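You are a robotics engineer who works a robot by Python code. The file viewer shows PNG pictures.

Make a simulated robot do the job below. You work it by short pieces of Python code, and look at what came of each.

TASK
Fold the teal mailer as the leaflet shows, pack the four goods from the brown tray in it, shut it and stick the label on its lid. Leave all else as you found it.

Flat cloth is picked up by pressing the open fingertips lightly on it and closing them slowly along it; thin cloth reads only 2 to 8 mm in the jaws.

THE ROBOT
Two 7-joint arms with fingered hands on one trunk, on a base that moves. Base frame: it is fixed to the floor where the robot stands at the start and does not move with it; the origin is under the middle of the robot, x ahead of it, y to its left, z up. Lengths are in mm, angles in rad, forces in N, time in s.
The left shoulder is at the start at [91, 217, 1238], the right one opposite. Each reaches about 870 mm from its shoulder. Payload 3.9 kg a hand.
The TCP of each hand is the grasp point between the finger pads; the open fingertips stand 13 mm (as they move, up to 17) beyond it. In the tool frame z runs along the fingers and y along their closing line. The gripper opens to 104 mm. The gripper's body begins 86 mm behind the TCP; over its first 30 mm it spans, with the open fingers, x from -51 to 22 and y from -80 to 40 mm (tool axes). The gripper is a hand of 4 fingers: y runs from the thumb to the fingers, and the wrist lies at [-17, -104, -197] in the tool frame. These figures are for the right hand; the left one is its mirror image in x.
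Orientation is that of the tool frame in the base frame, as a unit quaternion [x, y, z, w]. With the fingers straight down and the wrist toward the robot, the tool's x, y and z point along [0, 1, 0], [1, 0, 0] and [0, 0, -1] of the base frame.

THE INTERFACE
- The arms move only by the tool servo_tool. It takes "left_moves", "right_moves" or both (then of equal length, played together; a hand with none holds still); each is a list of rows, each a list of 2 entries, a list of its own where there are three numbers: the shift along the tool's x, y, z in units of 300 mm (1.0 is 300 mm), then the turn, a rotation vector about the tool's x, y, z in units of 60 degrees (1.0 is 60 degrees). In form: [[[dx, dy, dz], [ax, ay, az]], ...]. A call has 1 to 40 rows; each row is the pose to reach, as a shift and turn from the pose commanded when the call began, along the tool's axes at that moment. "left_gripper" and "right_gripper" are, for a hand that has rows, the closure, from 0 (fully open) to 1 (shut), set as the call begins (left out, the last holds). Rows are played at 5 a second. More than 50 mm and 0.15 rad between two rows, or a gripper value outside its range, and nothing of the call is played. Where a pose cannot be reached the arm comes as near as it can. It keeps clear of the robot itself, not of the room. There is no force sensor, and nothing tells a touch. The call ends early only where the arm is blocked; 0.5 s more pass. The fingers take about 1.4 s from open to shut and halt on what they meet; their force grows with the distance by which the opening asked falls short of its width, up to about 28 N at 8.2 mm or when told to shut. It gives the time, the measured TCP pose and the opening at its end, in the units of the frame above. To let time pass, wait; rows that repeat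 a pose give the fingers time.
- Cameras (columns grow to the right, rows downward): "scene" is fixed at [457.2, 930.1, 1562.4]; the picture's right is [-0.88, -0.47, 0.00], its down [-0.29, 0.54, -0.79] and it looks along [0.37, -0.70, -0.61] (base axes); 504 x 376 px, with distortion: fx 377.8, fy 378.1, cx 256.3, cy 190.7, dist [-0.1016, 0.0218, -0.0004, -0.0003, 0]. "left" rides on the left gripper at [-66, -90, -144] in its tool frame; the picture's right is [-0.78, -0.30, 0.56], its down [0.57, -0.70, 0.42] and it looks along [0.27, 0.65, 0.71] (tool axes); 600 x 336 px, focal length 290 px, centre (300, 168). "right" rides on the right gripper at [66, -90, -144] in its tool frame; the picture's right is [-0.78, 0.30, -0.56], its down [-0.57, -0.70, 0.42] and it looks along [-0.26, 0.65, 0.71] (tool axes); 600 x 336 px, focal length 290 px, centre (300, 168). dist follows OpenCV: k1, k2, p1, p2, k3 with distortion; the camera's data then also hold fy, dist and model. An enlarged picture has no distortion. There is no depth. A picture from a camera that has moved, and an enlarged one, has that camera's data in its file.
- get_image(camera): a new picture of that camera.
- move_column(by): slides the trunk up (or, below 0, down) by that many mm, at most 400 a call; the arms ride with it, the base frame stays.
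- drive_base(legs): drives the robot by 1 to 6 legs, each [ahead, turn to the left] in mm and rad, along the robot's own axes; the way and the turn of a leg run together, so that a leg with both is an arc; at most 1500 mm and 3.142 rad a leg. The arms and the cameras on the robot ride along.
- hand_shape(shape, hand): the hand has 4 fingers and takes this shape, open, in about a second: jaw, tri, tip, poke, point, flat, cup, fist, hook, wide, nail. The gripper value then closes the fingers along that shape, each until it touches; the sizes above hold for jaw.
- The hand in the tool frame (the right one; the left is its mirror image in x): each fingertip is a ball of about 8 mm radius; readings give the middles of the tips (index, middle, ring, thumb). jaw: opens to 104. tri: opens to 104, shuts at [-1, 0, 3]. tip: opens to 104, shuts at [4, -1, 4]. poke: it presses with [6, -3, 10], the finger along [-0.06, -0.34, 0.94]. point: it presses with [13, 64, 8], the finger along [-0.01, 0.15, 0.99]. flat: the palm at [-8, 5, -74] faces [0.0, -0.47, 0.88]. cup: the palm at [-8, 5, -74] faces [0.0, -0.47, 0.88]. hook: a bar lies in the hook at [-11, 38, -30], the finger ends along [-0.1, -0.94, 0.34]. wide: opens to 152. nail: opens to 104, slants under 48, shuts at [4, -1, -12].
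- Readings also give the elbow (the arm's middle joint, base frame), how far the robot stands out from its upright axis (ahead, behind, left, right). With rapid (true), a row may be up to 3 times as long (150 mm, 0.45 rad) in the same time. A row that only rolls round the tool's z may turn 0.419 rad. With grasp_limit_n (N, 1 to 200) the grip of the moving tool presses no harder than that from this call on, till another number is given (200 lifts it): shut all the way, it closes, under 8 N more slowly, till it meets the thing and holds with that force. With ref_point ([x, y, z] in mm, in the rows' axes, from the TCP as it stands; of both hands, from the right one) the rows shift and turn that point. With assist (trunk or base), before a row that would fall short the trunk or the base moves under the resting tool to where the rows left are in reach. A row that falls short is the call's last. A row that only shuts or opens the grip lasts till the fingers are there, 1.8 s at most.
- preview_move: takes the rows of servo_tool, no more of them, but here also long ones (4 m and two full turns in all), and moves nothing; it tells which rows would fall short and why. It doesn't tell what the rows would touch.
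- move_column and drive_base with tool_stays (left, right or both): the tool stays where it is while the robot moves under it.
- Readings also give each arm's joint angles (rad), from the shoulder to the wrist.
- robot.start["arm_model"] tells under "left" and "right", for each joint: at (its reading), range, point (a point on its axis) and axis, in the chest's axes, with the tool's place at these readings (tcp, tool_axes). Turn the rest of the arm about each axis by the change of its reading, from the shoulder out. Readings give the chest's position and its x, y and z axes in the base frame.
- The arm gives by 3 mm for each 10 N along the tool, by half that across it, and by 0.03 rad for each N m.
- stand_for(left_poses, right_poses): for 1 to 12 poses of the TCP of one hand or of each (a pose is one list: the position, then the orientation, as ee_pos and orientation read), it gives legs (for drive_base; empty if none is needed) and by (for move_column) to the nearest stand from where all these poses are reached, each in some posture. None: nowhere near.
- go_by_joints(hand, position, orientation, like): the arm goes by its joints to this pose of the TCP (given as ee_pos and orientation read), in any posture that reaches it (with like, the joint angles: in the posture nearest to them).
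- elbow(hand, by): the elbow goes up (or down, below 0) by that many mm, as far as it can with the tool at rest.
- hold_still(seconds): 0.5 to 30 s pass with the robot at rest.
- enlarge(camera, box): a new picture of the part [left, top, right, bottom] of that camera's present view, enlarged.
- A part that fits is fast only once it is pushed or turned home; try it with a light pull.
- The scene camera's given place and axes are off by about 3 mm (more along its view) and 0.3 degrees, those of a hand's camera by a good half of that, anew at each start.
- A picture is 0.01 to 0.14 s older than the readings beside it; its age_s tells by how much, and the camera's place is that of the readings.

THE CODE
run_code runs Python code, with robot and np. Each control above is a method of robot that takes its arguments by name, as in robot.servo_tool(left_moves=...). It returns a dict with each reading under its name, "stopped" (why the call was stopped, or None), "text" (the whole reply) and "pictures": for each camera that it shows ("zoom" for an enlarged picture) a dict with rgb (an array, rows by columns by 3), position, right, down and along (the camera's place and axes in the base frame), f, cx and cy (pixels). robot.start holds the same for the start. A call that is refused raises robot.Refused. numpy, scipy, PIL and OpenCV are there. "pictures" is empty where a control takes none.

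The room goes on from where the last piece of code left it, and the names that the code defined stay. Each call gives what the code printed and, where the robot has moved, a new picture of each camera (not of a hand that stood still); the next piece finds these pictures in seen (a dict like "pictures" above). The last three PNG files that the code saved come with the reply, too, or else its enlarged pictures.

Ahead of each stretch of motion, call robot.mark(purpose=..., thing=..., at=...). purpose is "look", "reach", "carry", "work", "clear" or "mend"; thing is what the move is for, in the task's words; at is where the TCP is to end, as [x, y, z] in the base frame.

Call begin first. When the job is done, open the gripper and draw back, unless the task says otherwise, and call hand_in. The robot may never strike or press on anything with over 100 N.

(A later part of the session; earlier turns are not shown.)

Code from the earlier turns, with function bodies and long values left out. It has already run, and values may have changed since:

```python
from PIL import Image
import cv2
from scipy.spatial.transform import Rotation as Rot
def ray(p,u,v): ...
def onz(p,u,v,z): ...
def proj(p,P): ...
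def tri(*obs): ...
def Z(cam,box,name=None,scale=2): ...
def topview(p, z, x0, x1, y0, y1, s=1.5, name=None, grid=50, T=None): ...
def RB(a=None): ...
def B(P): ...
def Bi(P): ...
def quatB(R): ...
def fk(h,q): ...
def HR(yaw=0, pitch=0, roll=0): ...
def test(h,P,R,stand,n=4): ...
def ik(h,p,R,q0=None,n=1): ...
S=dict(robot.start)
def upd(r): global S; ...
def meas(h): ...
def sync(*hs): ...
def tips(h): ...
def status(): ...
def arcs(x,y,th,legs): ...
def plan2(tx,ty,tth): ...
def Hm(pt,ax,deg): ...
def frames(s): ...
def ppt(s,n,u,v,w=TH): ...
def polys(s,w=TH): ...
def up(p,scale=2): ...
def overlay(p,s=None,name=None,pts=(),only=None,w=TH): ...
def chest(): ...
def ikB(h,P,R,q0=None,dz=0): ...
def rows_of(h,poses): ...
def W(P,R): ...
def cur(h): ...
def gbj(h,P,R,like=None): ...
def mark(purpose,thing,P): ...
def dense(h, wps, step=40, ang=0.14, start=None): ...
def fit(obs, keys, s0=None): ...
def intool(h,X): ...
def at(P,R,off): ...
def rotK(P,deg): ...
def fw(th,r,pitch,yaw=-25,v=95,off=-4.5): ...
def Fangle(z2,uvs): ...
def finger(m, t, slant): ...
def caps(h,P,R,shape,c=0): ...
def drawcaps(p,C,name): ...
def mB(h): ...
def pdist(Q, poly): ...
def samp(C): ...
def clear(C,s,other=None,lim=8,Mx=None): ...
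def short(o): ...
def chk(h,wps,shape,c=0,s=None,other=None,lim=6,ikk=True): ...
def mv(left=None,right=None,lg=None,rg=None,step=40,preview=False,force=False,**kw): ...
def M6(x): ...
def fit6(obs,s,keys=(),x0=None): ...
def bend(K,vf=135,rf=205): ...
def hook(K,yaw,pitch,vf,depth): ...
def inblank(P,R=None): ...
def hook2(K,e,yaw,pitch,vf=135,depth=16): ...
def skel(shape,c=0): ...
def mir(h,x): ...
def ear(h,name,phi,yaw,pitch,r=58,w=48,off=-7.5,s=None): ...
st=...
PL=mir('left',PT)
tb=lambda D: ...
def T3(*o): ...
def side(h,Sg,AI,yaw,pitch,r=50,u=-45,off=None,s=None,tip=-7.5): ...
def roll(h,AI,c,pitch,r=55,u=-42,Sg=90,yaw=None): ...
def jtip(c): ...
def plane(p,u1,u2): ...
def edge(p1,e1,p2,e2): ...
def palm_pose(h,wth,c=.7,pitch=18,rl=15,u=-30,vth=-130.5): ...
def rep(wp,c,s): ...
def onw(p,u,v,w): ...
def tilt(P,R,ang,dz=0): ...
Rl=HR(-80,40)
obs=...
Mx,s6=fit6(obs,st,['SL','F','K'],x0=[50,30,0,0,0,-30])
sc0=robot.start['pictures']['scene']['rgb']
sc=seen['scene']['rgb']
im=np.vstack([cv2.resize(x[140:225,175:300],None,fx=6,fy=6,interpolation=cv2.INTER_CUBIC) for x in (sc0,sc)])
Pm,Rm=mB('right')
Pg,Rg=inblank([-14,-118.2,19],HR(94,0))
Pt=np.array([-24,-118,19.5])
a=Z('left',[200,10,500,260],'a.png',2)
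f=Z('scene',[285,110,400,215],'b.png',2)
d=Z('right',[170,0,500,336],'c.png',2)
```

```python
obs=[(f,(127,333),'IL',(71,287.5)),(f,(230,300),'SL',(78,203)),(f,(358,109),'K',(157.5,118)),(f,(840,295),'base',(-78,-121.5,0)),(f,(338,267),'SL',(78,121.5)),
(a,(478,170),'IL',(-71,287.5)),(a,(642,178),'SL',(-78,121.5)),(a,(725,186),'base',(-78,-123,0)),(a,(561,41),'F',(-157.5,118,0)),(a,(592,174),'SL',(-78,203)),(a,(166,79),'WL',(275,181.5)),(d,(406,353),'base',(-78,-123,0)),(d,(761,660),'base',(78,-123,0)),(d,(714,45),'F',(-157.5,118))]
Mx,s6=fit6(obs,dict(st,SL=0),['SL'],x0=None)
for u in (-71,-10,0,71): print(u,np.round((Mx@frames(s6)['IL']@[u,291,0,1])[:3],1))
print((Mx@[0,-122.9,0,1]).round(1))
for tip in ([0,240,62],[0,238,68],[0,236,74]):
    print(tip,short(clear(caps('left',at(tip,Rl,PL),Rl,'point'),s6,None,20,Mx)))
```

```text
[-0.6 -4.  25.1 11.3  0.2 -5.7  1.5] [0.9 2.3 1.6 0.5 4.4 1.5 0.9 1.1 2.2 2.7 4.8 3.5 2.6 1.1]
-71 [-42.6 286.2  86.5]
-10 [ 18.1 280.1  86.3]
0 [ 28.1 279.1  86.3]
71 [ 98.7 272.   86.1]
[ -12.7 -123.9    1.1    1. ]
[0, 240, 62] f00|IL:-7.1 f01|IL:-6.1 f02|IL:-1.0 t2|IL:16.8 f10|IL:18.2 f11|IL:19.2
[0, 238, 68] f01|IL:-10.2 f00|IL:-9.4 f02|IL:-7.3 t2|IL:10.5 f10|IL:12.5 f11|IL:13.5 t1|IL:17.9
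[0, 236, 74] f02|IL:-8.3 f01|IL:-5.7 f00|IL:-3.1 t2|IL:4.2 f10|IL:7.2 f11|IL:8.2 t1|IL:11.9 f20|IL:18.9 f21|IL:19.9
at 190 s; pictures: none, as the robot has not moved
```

```python
mark('mend','left side wall of the mailer',at([-2,240,58],Rl,PL))
mv(right=[(Pt+[0,0,1],HR(100,26),3)],left=[(at([-8,315,51],Rl,PL),Rl,2),(at([-2,255,51],Rl,PL),Rl,2),(at([-2,240,58],Rl,PL),Rl,1)],step=45)
status()
a=Z('left',[200,10,500,260],'a.png',2)
f=Z('scene',[285,110,400,215],'b.png',2)
d=Z('right',[170,0,500,336],'c.png',2)
```

```text
TEXT ["left joints allow a turn about the tool's z of: [3.316, -1.92]"]
t 191.2 stopped None base [261.1, -110.6, -0.226] chest [-446.92   57.19  510.6 ]
left point w 95.9 tcp [  2.47 290.47  14.8 ] meas-cmd [ 0.33 -0.94 -0.01] [ 0.54 -0.22 -0.1 ] q [ 0.78  1.02 -2.    1.15  0.55  1.21  0.34] elb [-204.  491.  398.]
   tips [[-1.6, 239.8, 54.8], [6.3, 332.4, 52.8], [23.9, 341.5, 55.6], [-14.0, 280.6, 54.2]]
right jaw w 1.2 tcp [ -22.97 -118.04   20.3 ] meas-cmd [ 1.03 -0.04 -0.2 ] [-0.42 -0.23  0.18] q [ 0.52  0.94 -1.26  1.15 -0.55  1.12  0.89] elb [-243. -375.  355.]
   tips [[-32.9, -108.9, 20.9], [-13.6, -108.1, 19.9], [5.6, -108.9, 22.1], [-21.2, -125.8, 13.8]]
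at 191 s; pictures: scene, right, left, a.png, b.png, c.png
```

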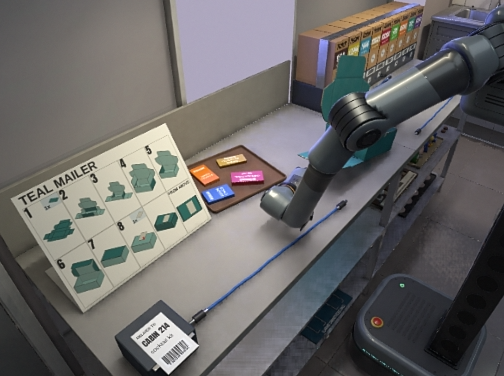

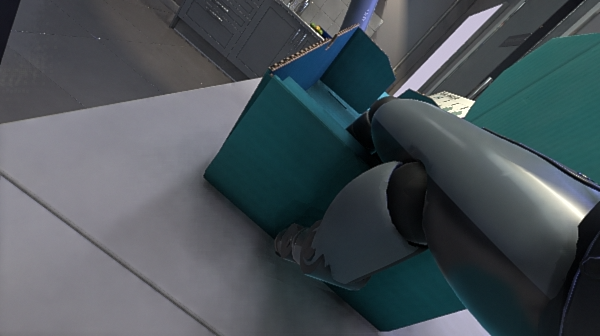

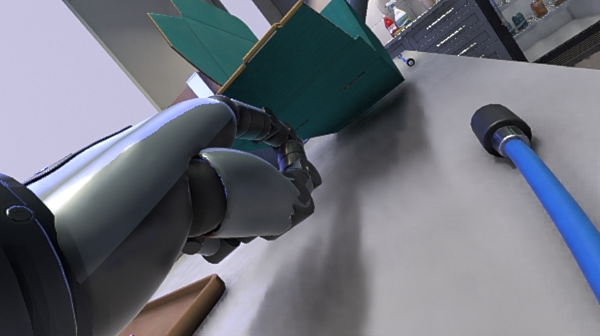

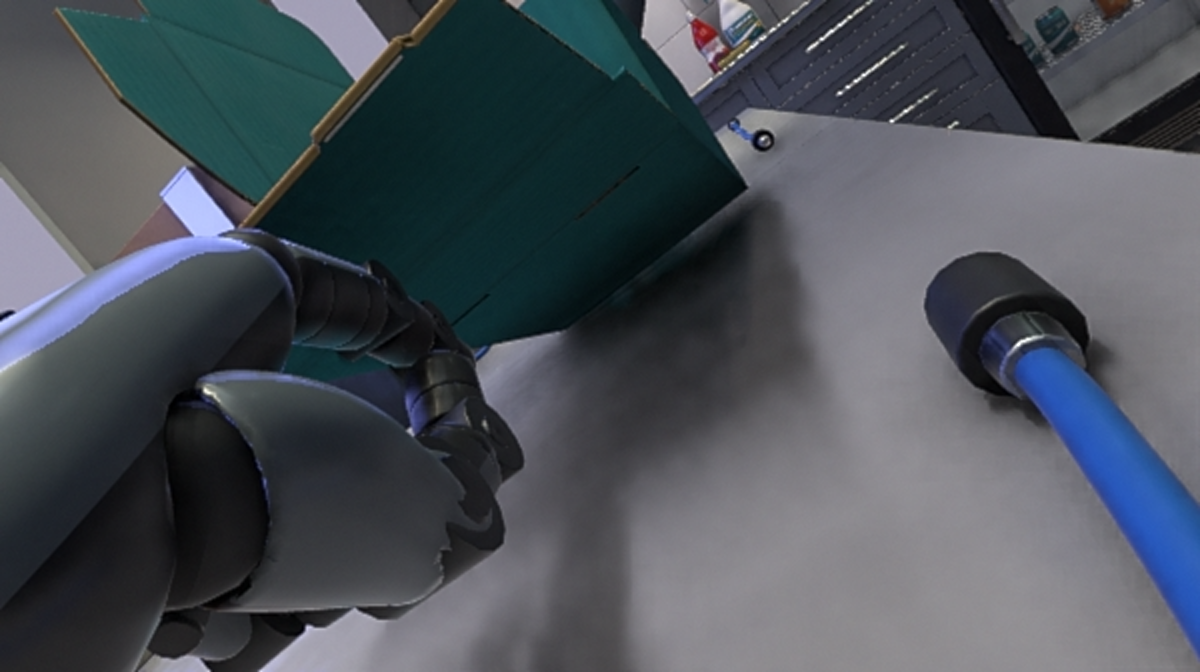

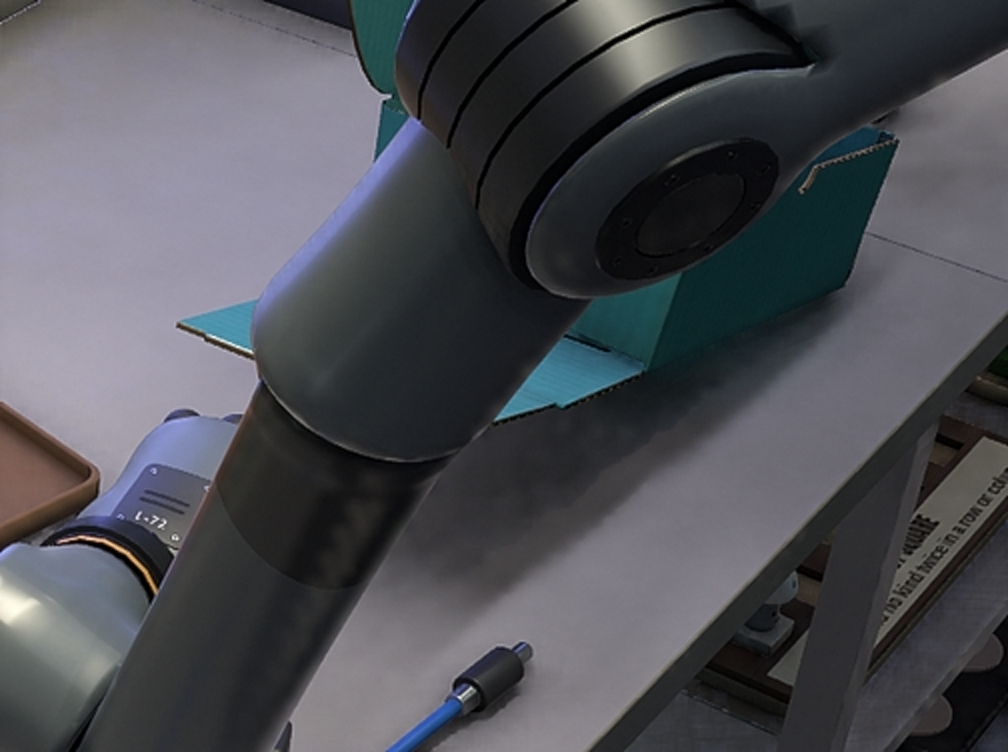

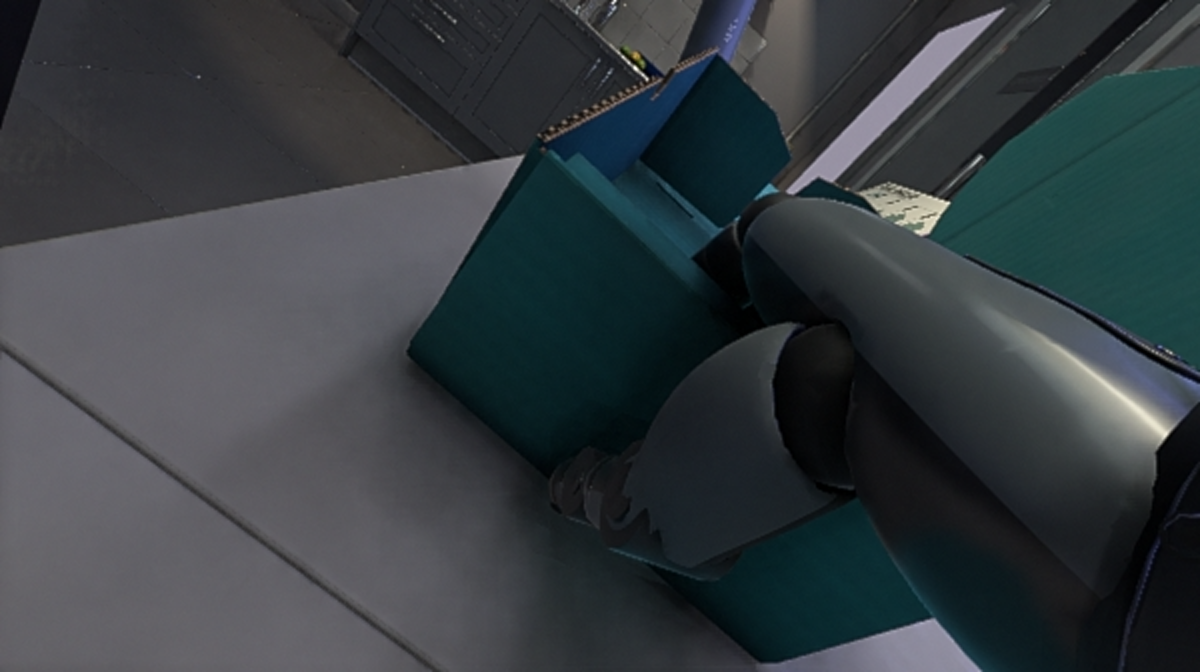

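```python
obs=[(f,(177,323),'IL',(71,287.5)),(f,(561,406),'SL',(-78,203)),(f,(381,101),'K',(157.5,118)),(f,(846,286),'base',(-78,-121.5,0)),(f,(645,371),'SL',(-78,121.5)),(f,(899,141),'F',(-157.5,-118,0)),
(a,(668,108),'SL',(-78,121.5)),(a,(748,187),'base',(-78,-123,0)),(a,(625,67),'SL',(-78,203)),(a,(56,8),'WL',(275,181.5)),(d,(407,353),'base',(-78,-123,0)),(d,(762,663),'base',(78,-123,0)),(d,(717,48),'F',(-157.5,118))]
Mx,s6=fit6(obs,dict(st,SL=0),['SL'],x0=None)
for u in (-71,0,71): print(u,np.round((Mx@frames(s6)['IL']@[u,291,0,1])[:3],1))
E=(Mx@[0,-122.9,0,1])[:3]; print(E.round(1))
def MT(tau,yaw):
    Q=Rot.from_euler('z',yaw,degrees=True).as_matrix()@Rot.from_euler('x',tau,degrees=True).as_matrix(); M=np.eye(4); M[:3,:3]=Q; M[:3,3]=np.array([E[0],E[1],0])-Q@[0,-122.9,0]; return M
def strad(c,p,vth,wth,yaw=92):
    R=HR(yaw,p); return at([-24,E[1]+vth,wth],R,jtip(c)[1]),R
for c,p,vth,wth,tau in((.8,23,-9,17,14),(.65,20,-12,19,14),(.5,17,-16,20,14),(.35,15,-20,19,14),(.22,12,-22,18,14),(.22,7,-22,16,11),(.22,2,-22,15,5),(.22,-3,-22,14.5,0)):
    wp=strad(c,p,vth,wth); print(c,p,np.round(wp[0]),(wp[0]+wp[1]@jtip(c)[0]).round(),short(clear(caps('right',wp[0],wp[1],'jaw',c),s6,None,7,MT(tau,-1))))
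```

```text
[-9.6 -1.  34.1 14.6  1.5 -1.   0.4] [1.4 0.6 1.8 1.5 0.6 0.7 2.8 0.9 3.6 5.8 2.4 1.5 0.6]
-71 [-73.8 281.4 110.4]
0 [ -2.9 280.2 108.6]
71 [ 68.1 279.  106.8]
[ -12.4 -119.9    3.1]
0.8 23 [ -25. -113.   27.] [-33. -96.  30.] t2|SR:-2.6 t2|FR:0.9 t2|IR:3.9
0.65 20 [ -25. -109.   31.] [-34. -84.  35.] t2|SR:-0.2 t2|FR:3.3 t2|IR:6.3
0.5 17 [ -25. -105.   33.] [-36. -72.  38.] t2|SR:3.5 t2|FR:7.0
0.35 15 [ -25. -101.   33.] [-37. -61.  39.] 
0.22 12 [-26. -96.  31.] [-38. -49.  37.] t0|SR:3.0 t0|AR:3.0 t1|SR:6.9 t1|AR:6.9
0.22 7 [-26. -95.  25.] [-38. -48.  26.] t0|SR:1.5 t0|AR:1.5 f12|base:1.9 f02|base:3.0 f22|base:5.7 t1|SR:6.4 t1|AR:6.6
0.22 2 [-26. -94.  20.] [-38. -47.  17.] f12|base:0.6 f02|base:1.5 t0|SR:3.3 t0|AR:3.3 f22|base:4.5
0.22 -3 [-26. -94.  15.] [-38. -48.   8.] f12|base:-1.7 f02|base:-0.9 f12|table:1.2 f02|table:2.0 f22|base:2.3 t0|SR:4.0 t0|AR:4.0 f22|table:5.2
at 191 s; pictures: none, as the robot has not moved
```

```python
wr=[strad(*x)+(1,) for x in ((.8,23,-12,17,98),(.65,20,-15,19,96),(.5,17,-18,20,94),(.35,15,-21,19),(.22,12,-23,18),(.22,8,-23,16.5),(.22,4,-23,15.5),(.22,0,-23,15),(.22,-3,-23,14.5),(.22,-6,-23,14.5))]
mark('work','left side wall of the mailer',wr[-1][0])
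mv(right=wr,rg=.22,left=[(at([-2,240,58],Rl,PL),Rl,5),(at([-4,232,66],Rl,PL),Rl,5)])
status()
a=Z('left',[200,10,500,260],'a.png',2)
f=Z('scene',[285,110,400,215],'b.png',2)
d=Z('right',[170,0,500,336],'c.png',2)
```

```text
TEXT ["left joints allow a turn about the tool's z of: [3.316, -1.92]"]
t 193.6 stopped None base [261.1, -110.6, -0.226] chest [-448.5    58.38  511.3 ]
left point w 95.9 tcp [  0.5 283.4  22.9] meas-cmd [ 0.37 -0.01  0.09] [ 0.29 -0.26 -0.1 ] q [ 0.79  1.05 -1.99  1.2   0.54  1.18  0.33] elb [-203.  494.  406.]
   tips [[-3.4, 234.6, 62.8], [4.3, 325.5, 60.7], [21.9, 334.6, 63.5], [-16.0, 273.7, 62.3]]
right jaw w 78.2 tcp [-26.67 -92.65  17.7 ] meas-cmd [-1.    2.48  5.01] [ 0.88 -0.42  0.13] q [ 0.85  1.06 -1.59  1.53 -1.09  0.58  1.68] elb [-194. -381.  425.]
   tips [[-39.6, -45.6, 9.5], [-16.8, -44.7, 10.6], [4.9, -43.4, 12.4], [-24.6, -142.3, 20.0]]
at 194 s; pictures: scene, right, left, a.png, b.png, c.png
```

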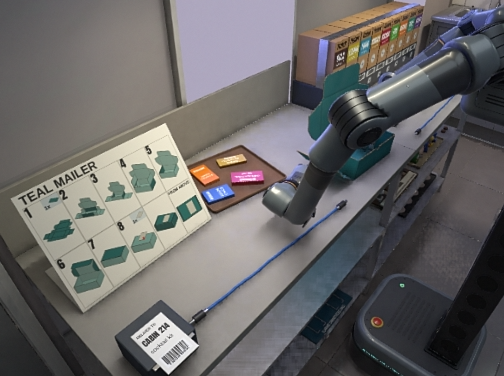

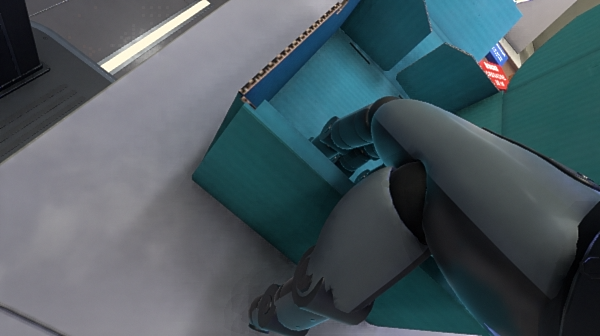

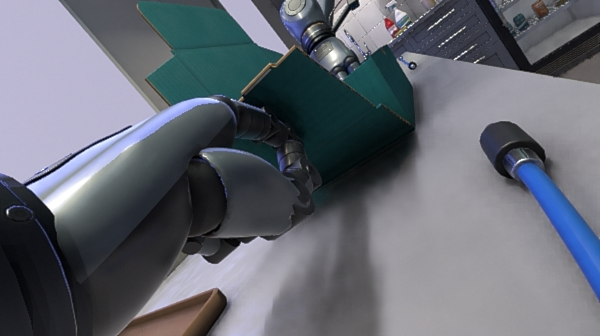

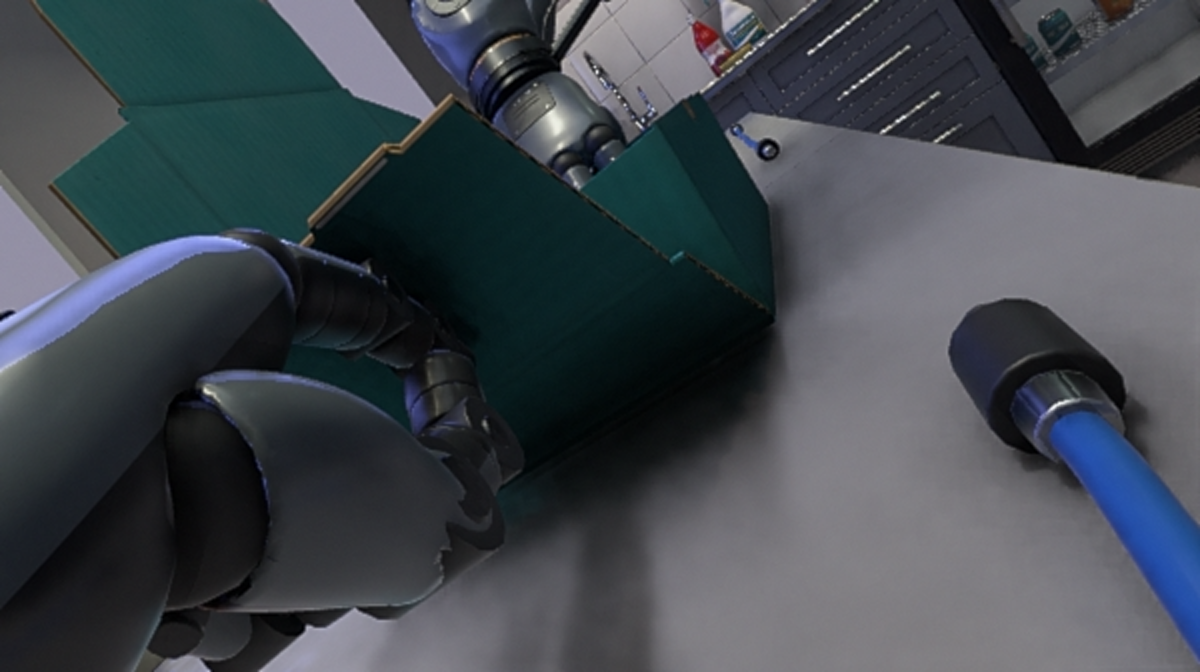

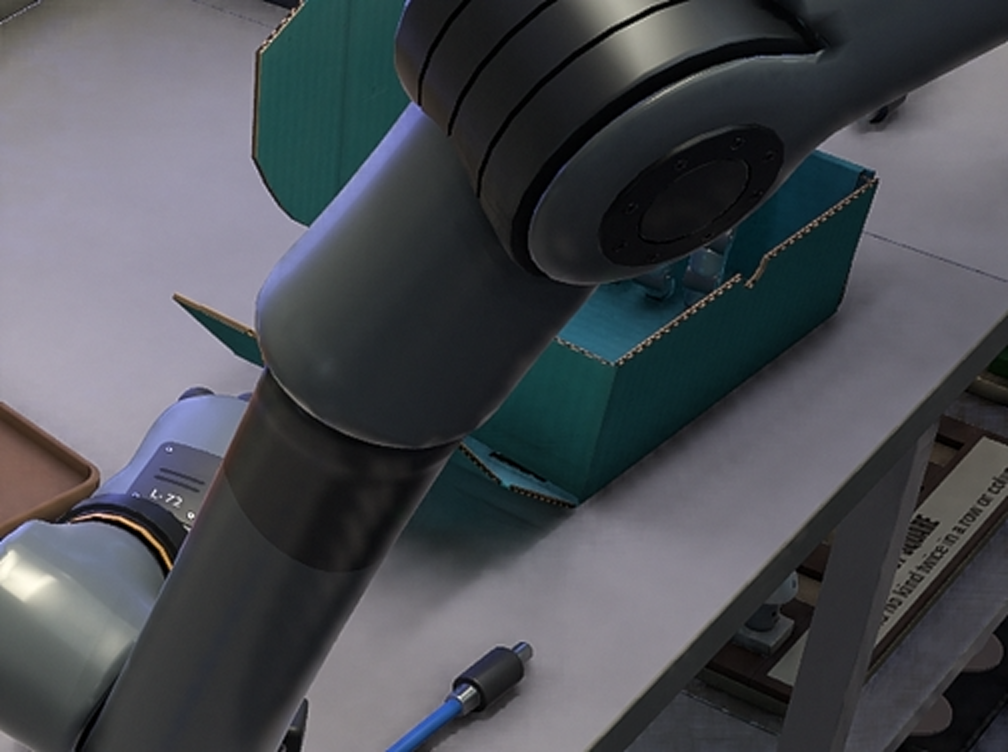

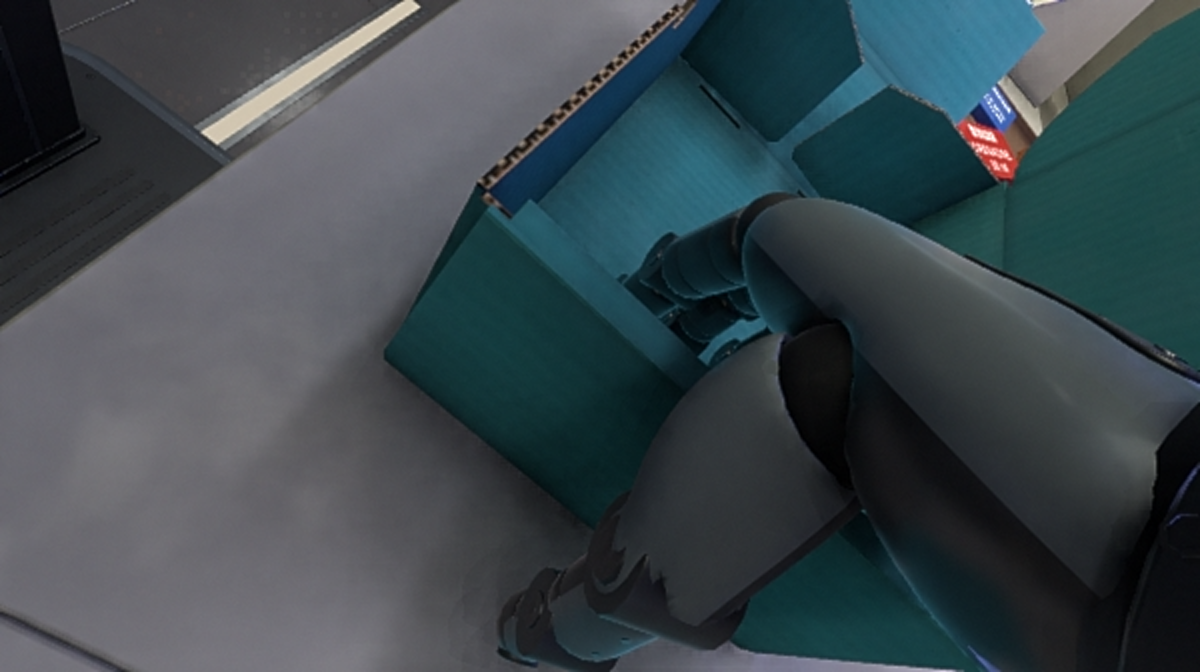

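```python
obs=[(f,(173,297),'IL',(71,287.5,0)),(f,(576,505),'SL',(-78,121.5)),(f,(511,487),'SL',(-78,203)),(f,(838,310),'base',(-78,-121.5,0)),(f,(879,180),'F',(-157.5,-118,0)),(f,(614,365),'F',(-157.5,118,0)),
(a,(775,318),'SL',(-78,121.5)),(a,(686,253),'SL',(-78,203)),(a,(452,95),'IL',(-71,287.5)),(a,(656,122),'F',(-157.5,118,0)),(a,(51,186),'WL',(275,181.5)),(d,(384,356),'base',(-78,-123,0)),(d,(1045,30),'IL',(71,287.5)),(d,(862,62),'FL',(-140,190.5)),(d,(890,86),'KL',(140,190.5)),(d,(1001,183),'K',(157.5,118))]
ks=['F','K','SL','IL','KL','FL','LID']
Mx,s6=fit6(obs,dict(st,SL=28,AL=8,IL=8),ks,x0=None)
print({k:round(float(s6[k]),1) for k in ks})
```

```text
[-7.2 13.5  0.1 -0.7 -0.4 -4.8 86.8 84.2 35.5  4.1 85.7 85.3  5.4] [0.6 1.1 1.4 0.5 1.3 1.3 0.5 0.7 1.  0.5 2.4 3.4 1.9 0.6 0.2 0.1]
{'F': 86.8, 'K': 84.2, 'SL': 35.5, 'IL': 4.1, 'KL': 85.7, 'FL': 85.3, 'LID': 5.4}
at 194 s; pictures: none, as the robot has not moved
```

```python
st.update(du=-7.2,dv=13.5,da=-4.8,F=86.8,K=84.2,SL=35,AL=6,IL=6,KL=86,FL=86,LID=3)
W_=[side('left',Sg,AI,y,p,r,u) for Sg,AI,y,p,r,u in((44,18,-83,37,42,-20),(56,22,-86,33,47,-27),(68,25,-89,30,51,-33),(80,28,-92,27,54,-38),(90,32,-95,25,55,-42))]
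oth=caps('right',*mB('right'),'jaw',.22)
chk('left',[w[0] for w in W_],'point',0,[dict(w[1],FL=90,KL=90) for w in W_],oth,lim=15)
print([np.round(w[2]).tolist() for w in W_])
for AI,c,p in((60,.38,25),(98,.38,24),(122,.47,16),(154,.63,7),(180,.9,0)):
    wp,s,P,th=roll('left',AI,c,p); chk('left',[wp],'jaw',c,dict(s,FL=90,KL=90),oth,lim=0)
    print('   hand',short({k:v for k,v in clear(caps('left',*wp,'jaw',c),s,oth,40).items() if k[1] in('HAND','WL','LID')}))
```

```text
0 [ -3. 279.  56.] ik0.0 q[0.9, 1.2, -2.0, 1.4, 0.5, 1.1, 0.4] f02|IL:0.1 f01|IL:3.2
1 [ -9. 259.  82.] ik0.0 q[1.0, 1.2, -2.0, 1.5, 0.4, 1.0, 0.4] f02|IL:0.1 f01|IL:6.5
2 [-15. 232. 101.] ik0.0 q[1.1, 1.3, -2.1, 1.6, 0.3, 0.9, 0.5] f02|IL:0.1 f01|IL:9.4
3 [-19. 201. 112.] ik0.0 q[1.1, 1.3, -2.1, 1.7, 0.2, 0.8, 0.6] f02|IL:0.1 f01|IL:11.8
4 [-23. 173. 112.] ik0.0 q[1.2, 1.2, -2.1, 1.7, 0.2, 0.7, 0.6] f02|IL:0.1 f01|IL:13.6
[[-9.0, 226.0, 96.0], [-18.0, 203.0, 119.0], [-27.0, 175.0, 135.0], [-34.0, 143.0, 142.0], [-41.0, 115.0, 141.0]]
0 [-30. 128. 112.] ik0.0 q[1.2, 1.1, -2.1, 1.8, 0.3, 0.6, 0.6] 
   hand 
0 [-31. 114.  77.] ik0.0 q[1.2, 1.0, -2.1, 1.7, 0.3, 0.6, 0.5] 
   hand 
0 [-31. 114.  60.] ik0.0 q[1.2, 1.0, -2.1, 1.8, 0.3, 0.4, 0.6] 
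   hand 
0 [-31. 125.  40.] ik0.0 q[1.3, 0.9, -2.2, 1.8, 0.4, 0.3, 0.6] 
   hand 
0 [-32. 134.  32.] ik0.0 q[1.4, 0.9, -2.3, 1.8, 0.3, 0.2, 0.7] 
   hand
at 194 s; pictures: none, as the robot has not moved
```

```python
mark('work','left side wall of the mailer',W_[-1][0][0])
mv(left=[w[0] for w in W_],step=36)
st.update(SL=90,FL=90,KL=90)
upd(robot.hand_shape(shape='jaw',hand='left'))
W_=[roll('left',AI,.38,p) for AI,p in((45,25),(62,25),(80,25),(98,24))]
mark('work','left inner wall of the mailer',W_[-1][0][0])
mv(left=[w[0] for w in W_],lg=.38,step=25)
status()
a=Z('left',[130,30,480,336],'a.png',2)
f=Z('scene',[300,125,390,200],'b.png',2)
d=Z('right',[300,0,540,135],'c.png',2)
```

```text
TEXT ["left joints allow a turn about the tool's z of: [4.363, -0.698]"]
TEXT ["left joints allow a turn about the tool's z of: [4.363, -2.967]"]
t 197.7 stopped None base [261.1, -110.6, -0.226] chest [-449.64   57.01  505.8 ]
left jaw w 65.2 tcp [-30.52 112.81  78.5 ] meas-cmd [ 0.24 -1.29  1.46] [-0.01 -0.25  0.26] q [ 1.13  1.05 -2.04  1.75  0.29  0.55  0.55] elb [-150.  475.  465.]
   tips [[-42.7, 75.1, 90.8], [-22.5, 74.4, 91.5], [0.3, 73.1, 94.2], [-27.7, 148.3, 59.1]]
right jaw w 79.4 tcp [-27.13 -95.3   18.5 ] meas-cmd [-1.46 -0.18  5.81] [ 1.13 -0.62  0.14] q [ 0.86  1.07 -1.59  1.54 -1.09  0.59  1.69] elb [-196. -384.  425.]
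   tips [[-40.0, -48.2, 10.5], [-18.8, -45.3, 10.1], [4.4, -46.1, 13.6], [-25.1, -145.0, 20.5]]
at 198 s; pictures: scene, left, a.png, b.png, c.png
```

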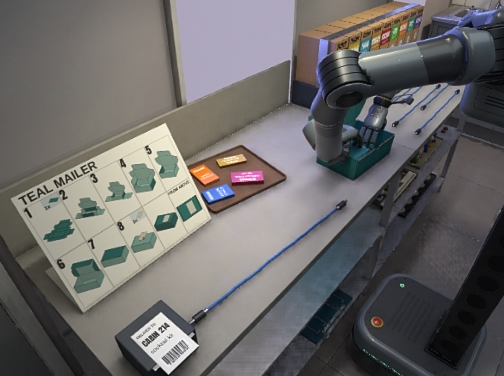

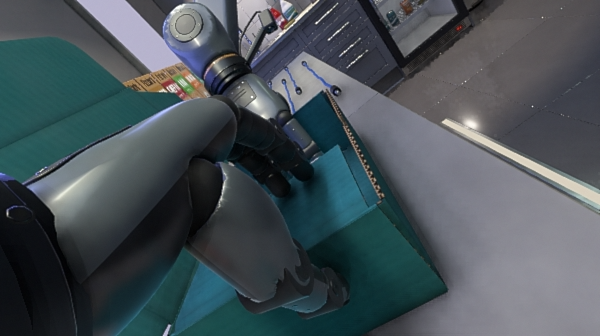

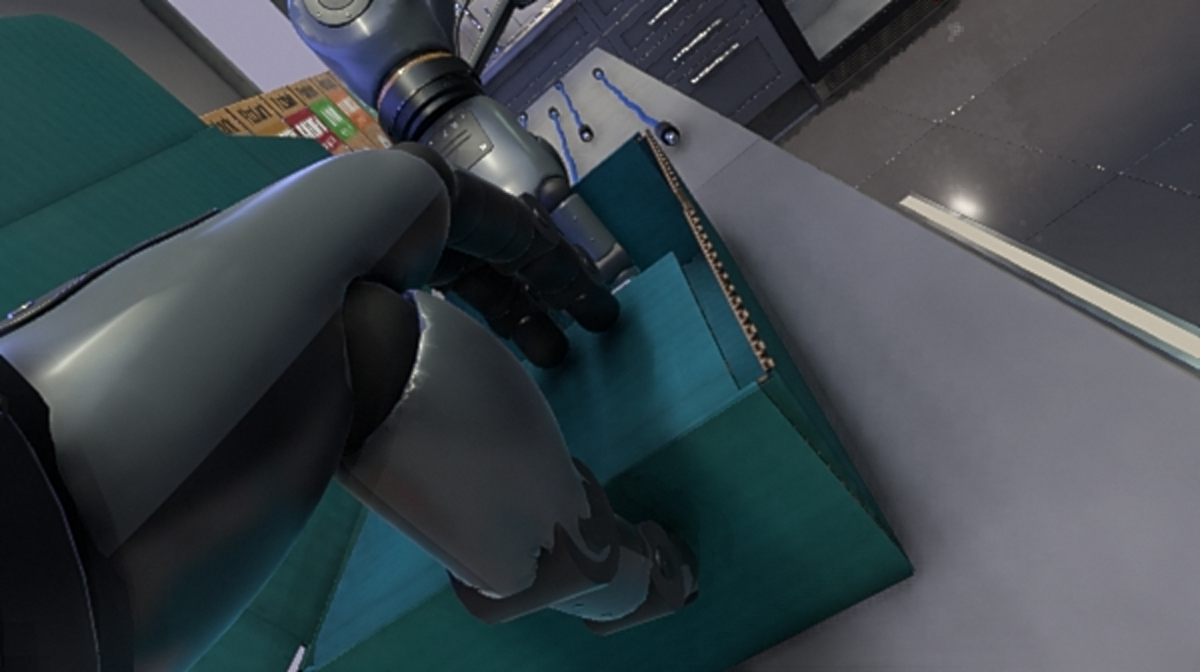

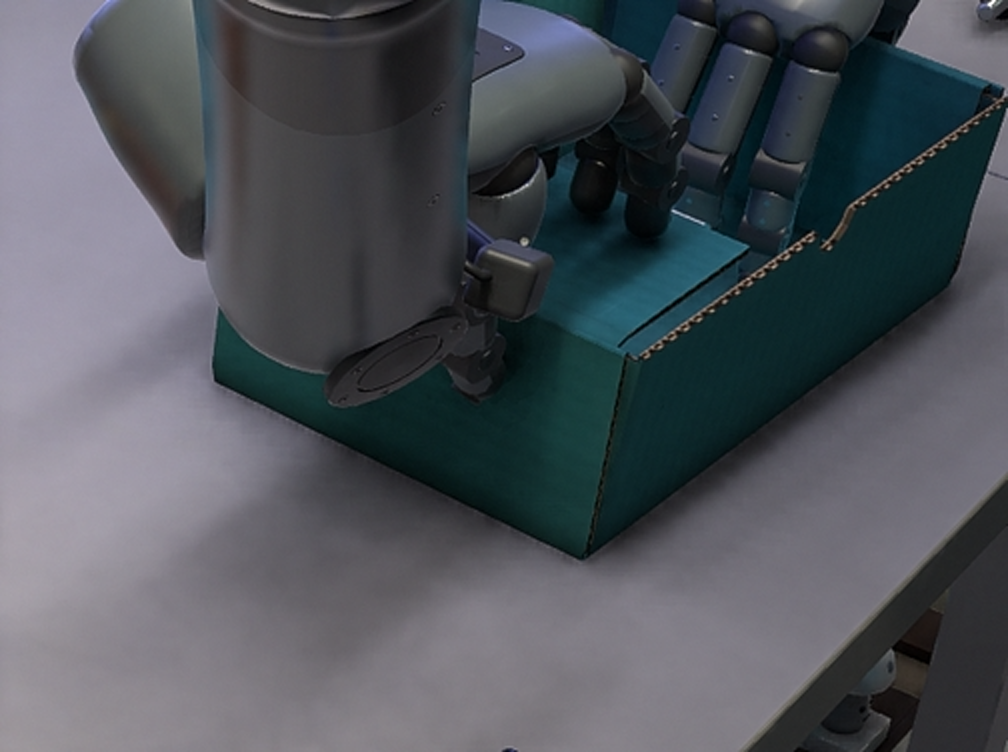

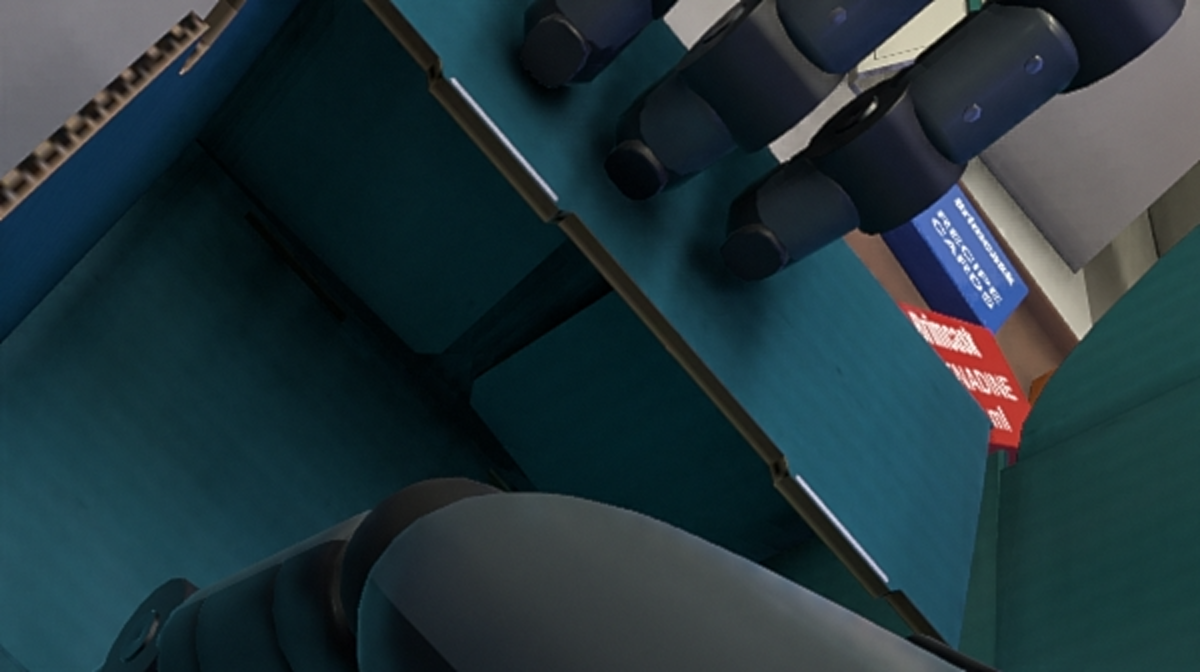

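```python
obs=[(f,(214,381),'base',(78,122.5,0)),(f,(585,558),'base',(-78,122.5,0)),(f,(950,285),'base',(-78,-121.5,0)),(f,(640,360),'F',(-157.5,118,0)),(a,(913,572),'base',(-78,122.5,0)),(f,(624,352),'SL',(-78,203,0)),(a,(757,385),'SL',(-78,203,0)),(f,(749,248),'IL',(-71,287.5,0)),(a,(673,251),'IL',(-71,287.5,0))]
s2=fit(obs,['du','dv','da','F','SL','IL'],dict(st,AL=80,IL=12))
a2=Z('left',[355,180,405,220],'a.png',2)
f2=Z('scene',[350,152,368,166],'b.png',2)
```

```text
{'du': -8.1, 'dv': 13.0, 'da': -4.7, 'F': 87.3, 'SL': 89.8, 'IL': 13.3} res [1.7 2.  0.9 1.6 0.9 1.2 1.7 1.1 1.1]
at 198 s; pictures: a.png, b.png
```

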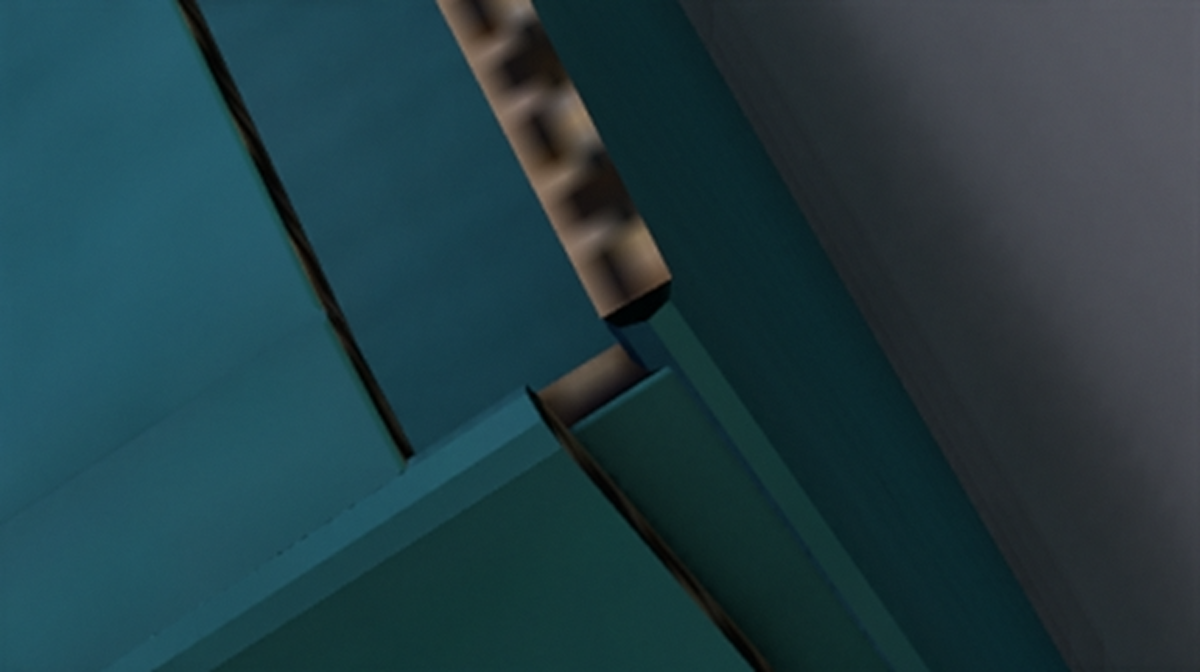

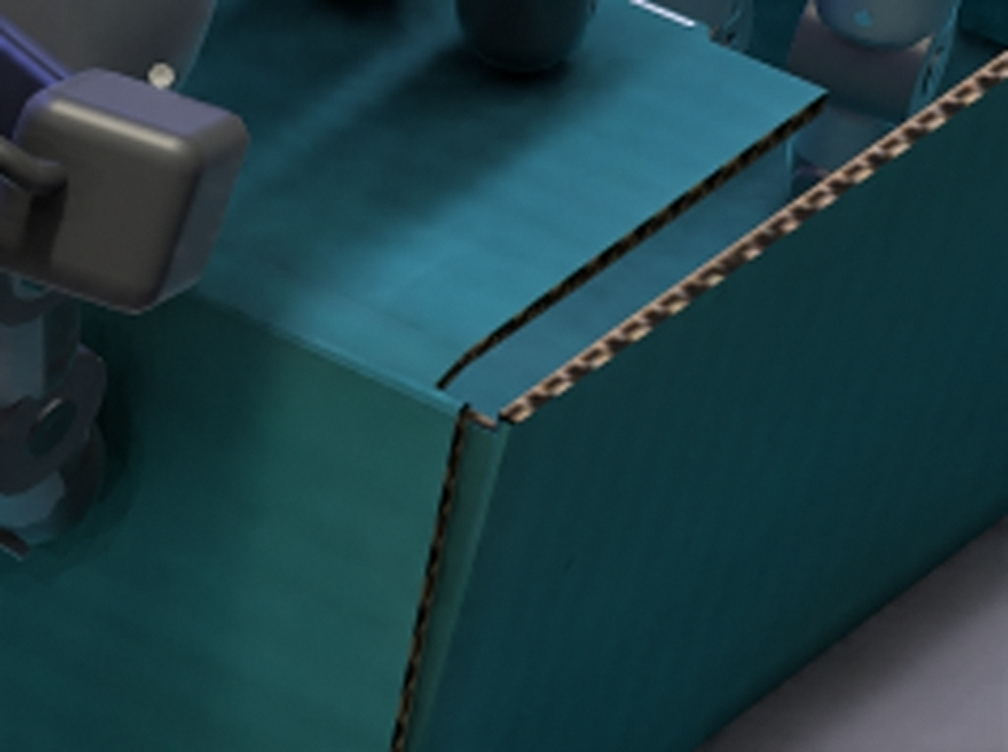

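```python
st.update(du=-7.8,dv=13,da=-4.7,AL=80,IL=80)
A1=[roll('left',AI,.47,p,r=r)[0] for AI,p,r in((110,21,57),(122,18,59),(134,15,61))]
A2=[palm_pose('left',33,.64,14,9,u=-33,vth=-130),palm_pose('left',26,.64,14,18,u=-33,vth=-131.5)]
A3=[palm_pose('left',24,.8,14,20,u=-33,vth=-130),palm_pose('left',23,.93,14,20,u=-33,vth=-130)]
for w_,c in zip(A1+A2+A3,[.47]*3+[.64]*2+[.8,.93]):
    print(np.round(w_[0]),(w_[0]+w_[1]@mir('left',jtip(c)[0])).round(),ikB('left',*w_)[0],short({k:v for k,v in clear(caps('left',*w_,'jaw',c),st,oth,25).items() if k[1] in('HAND','WL','LID','K','F')}))
mv(left=A1,lg=.47,step=25)
mv(left=A2,lg=.64,step=25)
mv(left=[A3[0]+(1,),A3[1]+(1,),A3[1]+(3,)],lg=1,step=25)
status(); print(S['left_fingertips'])
d=Z('right',[330,0,510,101],'a.png',2)
f2=Z('scene',[340,145,375,172],'b.png',2)
```

```text
[-32. 108.  68.] [-45.  76.  76.] 0.0 
[-32. 110.  56.] [-45.  77.  63.] 0.0 
[-32. 115.  45.] [-44.  81.  50.] 0.0 
[-31. 120.  42.] [-41.  95.  46.] 0.0 
[-29. 122.  35.] [-39.  96.  40.] 0.0 
[-29. 128.  31.] [-38. 111.  34.] 0.0 flange|WL:24.6
[-29. 135.  29.] [-37. 124.  30.] 0.0 
TEXT ["left joints allow a turn about the tool's z of: [3.665, -3.142]"]
TEXT ["left joints allow a turn about the tool's z of: [6.283, -3.491]"]
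TEXT ["left joints allow a turn about the tool's z of: [6.283, -3.491]"]
t 202.2 stopped None base [261.1, -110.6, -0.226] chest [-448.95   56.65  505.5 ]
left jaw w 25.7 tcp [-27.47 131.97  32.2 ] meas-cmd [ 1.41 -2.71  3.65] [ 0.05 -0.13 -0.13] q [ 1.25  0.8  -2.24  1.4   0.19  0.78  1.03] elb [-104.  413.  454.]
   tips [[-36.4, 113.9, 36.7], [-19.9, 109.3, 29.6], [1.8, 107.5, 26.2], [-27.3, 146.7, 28.0]]
right jaw w 79.5 tcp [-27.18 -95.52  18.3 ] meas-cmd [-1.51 -0.39  5.61] [ 1.13 -0.63 -0.09] q [ 0.86  1.07 -1.59  1.54 -1.09  0.59  1.69] elb [-198. -384.  422.]
   tips [[-39.9, -48.4, 10.3], [-17.9, -47.0, 10.6], [4.6, -46.4, 13.4], [-25.4, -145.2, 20.3]]
[[-8.5, 18.6, 2.9], [9.8, 21.5, 4.5], [31.4, 22.5, 0.5], [0.4, -15.3, 0.7]]
at 202 s; pictures: scene, left, a.png, b.png
```

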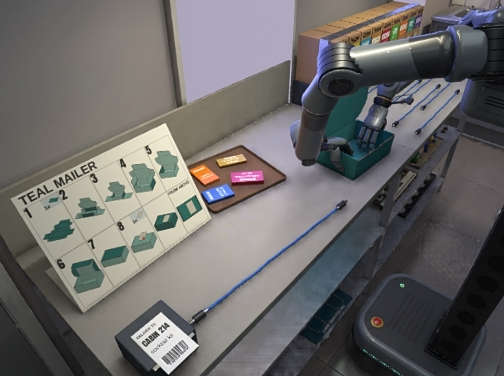

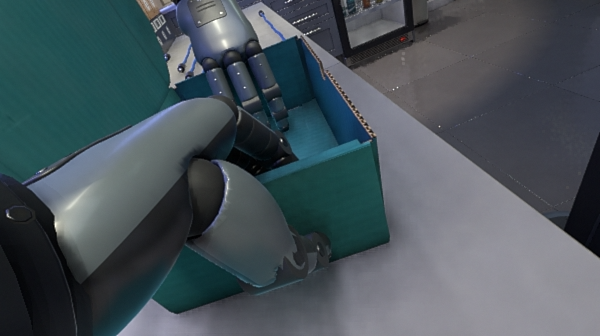

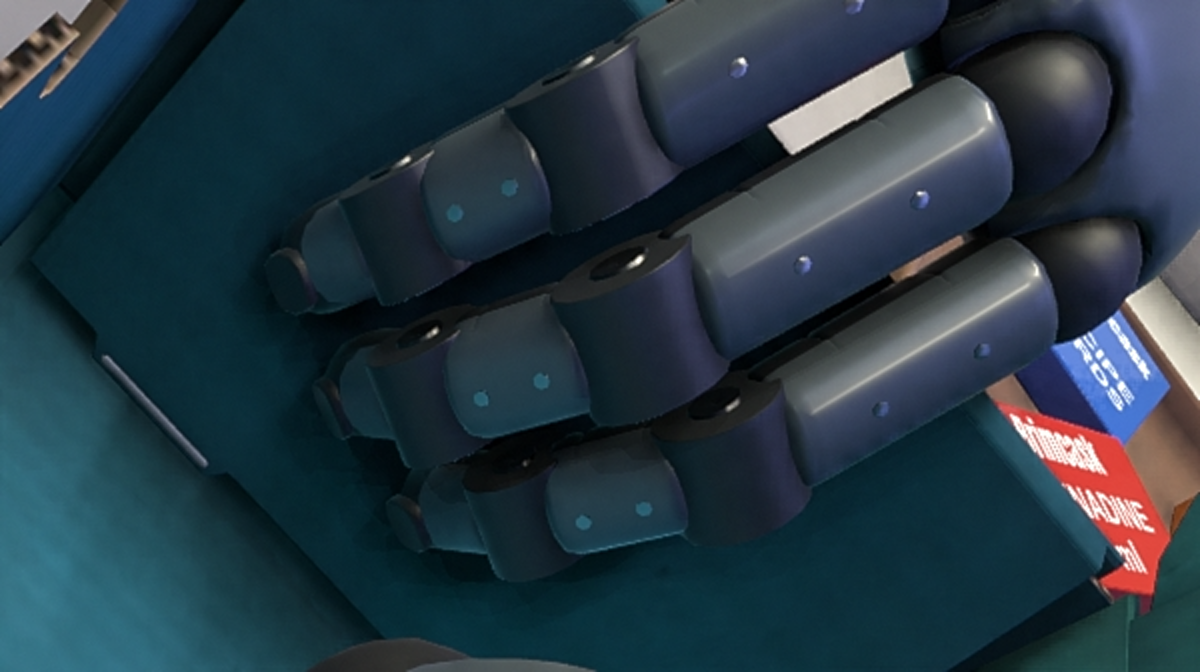

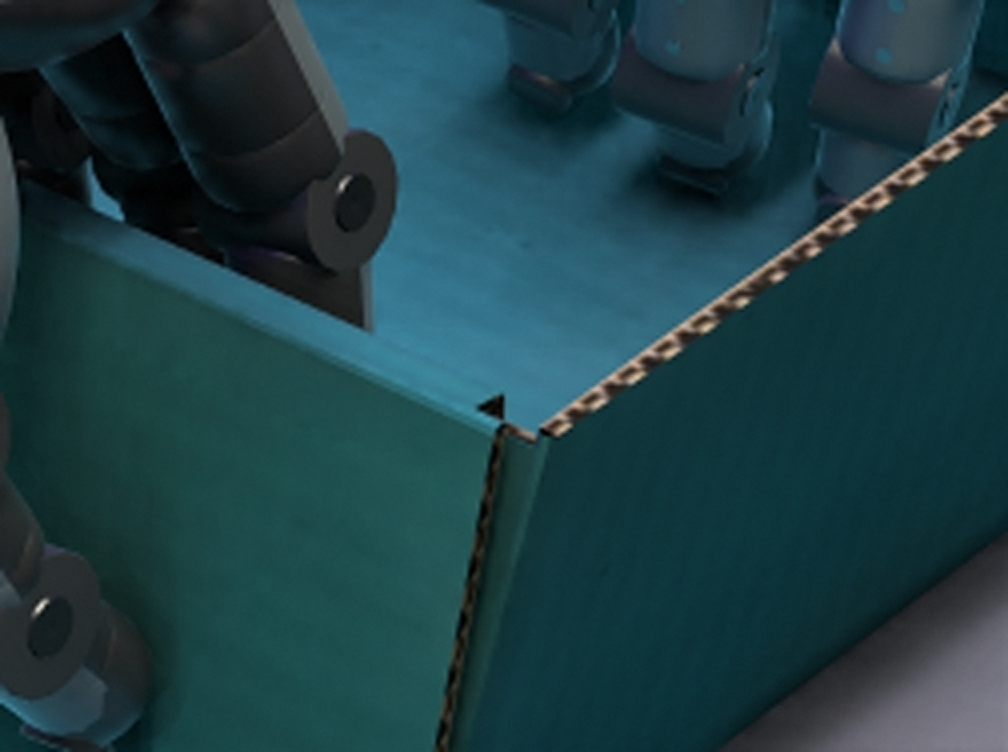

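```python
P0,R0_=cur('left'); Pr0,Rr0=cur('right')
mv(left=[(P0+[0,3,-3],R0_,1),(P0+[1,13,-5],R0_,4),(P0+[1,13,-5],R0_,2)],right=[(Pr0+[0,-3,-3.5],Rr0,1),(Pr0+[0,-5,-3.5],Rr0,4)],lg=1,tol=20)
status(); print(S['left_fingertips'])
d=Z('right',[330,0,510,101],'a.png',2)
d2=Z('right',[325,15,385,75],'b.png',2)
```

```text
TEXT ["left joints allow a turn about the tool's z of: [6.283, -3.491]"]
t 204.1 stopped None base [261.1, -110.6, -0.226] chest [-450.39   55.73  505.7 ]
left jaw w 24.2 tcp [-28.52 140.65  32.1 ] meas-cmd [-0.63 -7.04  8.55] [-0.92 -0.12 -0.31] q [ 1.23  0.8  -2.24  1.38  0.19  0.81  1.01] elb [-108.  415.  452.]
   tips [[-38.0, 120.8, 37.1], [-19.9, 116.7, 30.7], [1.5, 113.6, 27.4], [-29.9, 152.2, 29.8]]
right jaw w 81.0 tcp [-26.28 -95.43  17.  ] meas-cmd [-0.61  4.7   7.81] [ 1.98 -0.98 -0.07] q [ 0.84  1.07 -1.57  1.54 -1.07  0.58  1.65] elb [-199. -385.  418.]
   tips [[-38.9, -48.2, 9.6], [-16.8, -42.6, 10.8], [5.5, -46.2, 13.0], [-24.4, -145.1, 18.3]]
[[-8.8, 20.5, 3.3], [10.6, 22.9, 3.7], [32.1, 25.0, -0.1], [-1.5, -11.8, -0.1]]
at 204 s; pictures: scene, left, a.png, b.png
```

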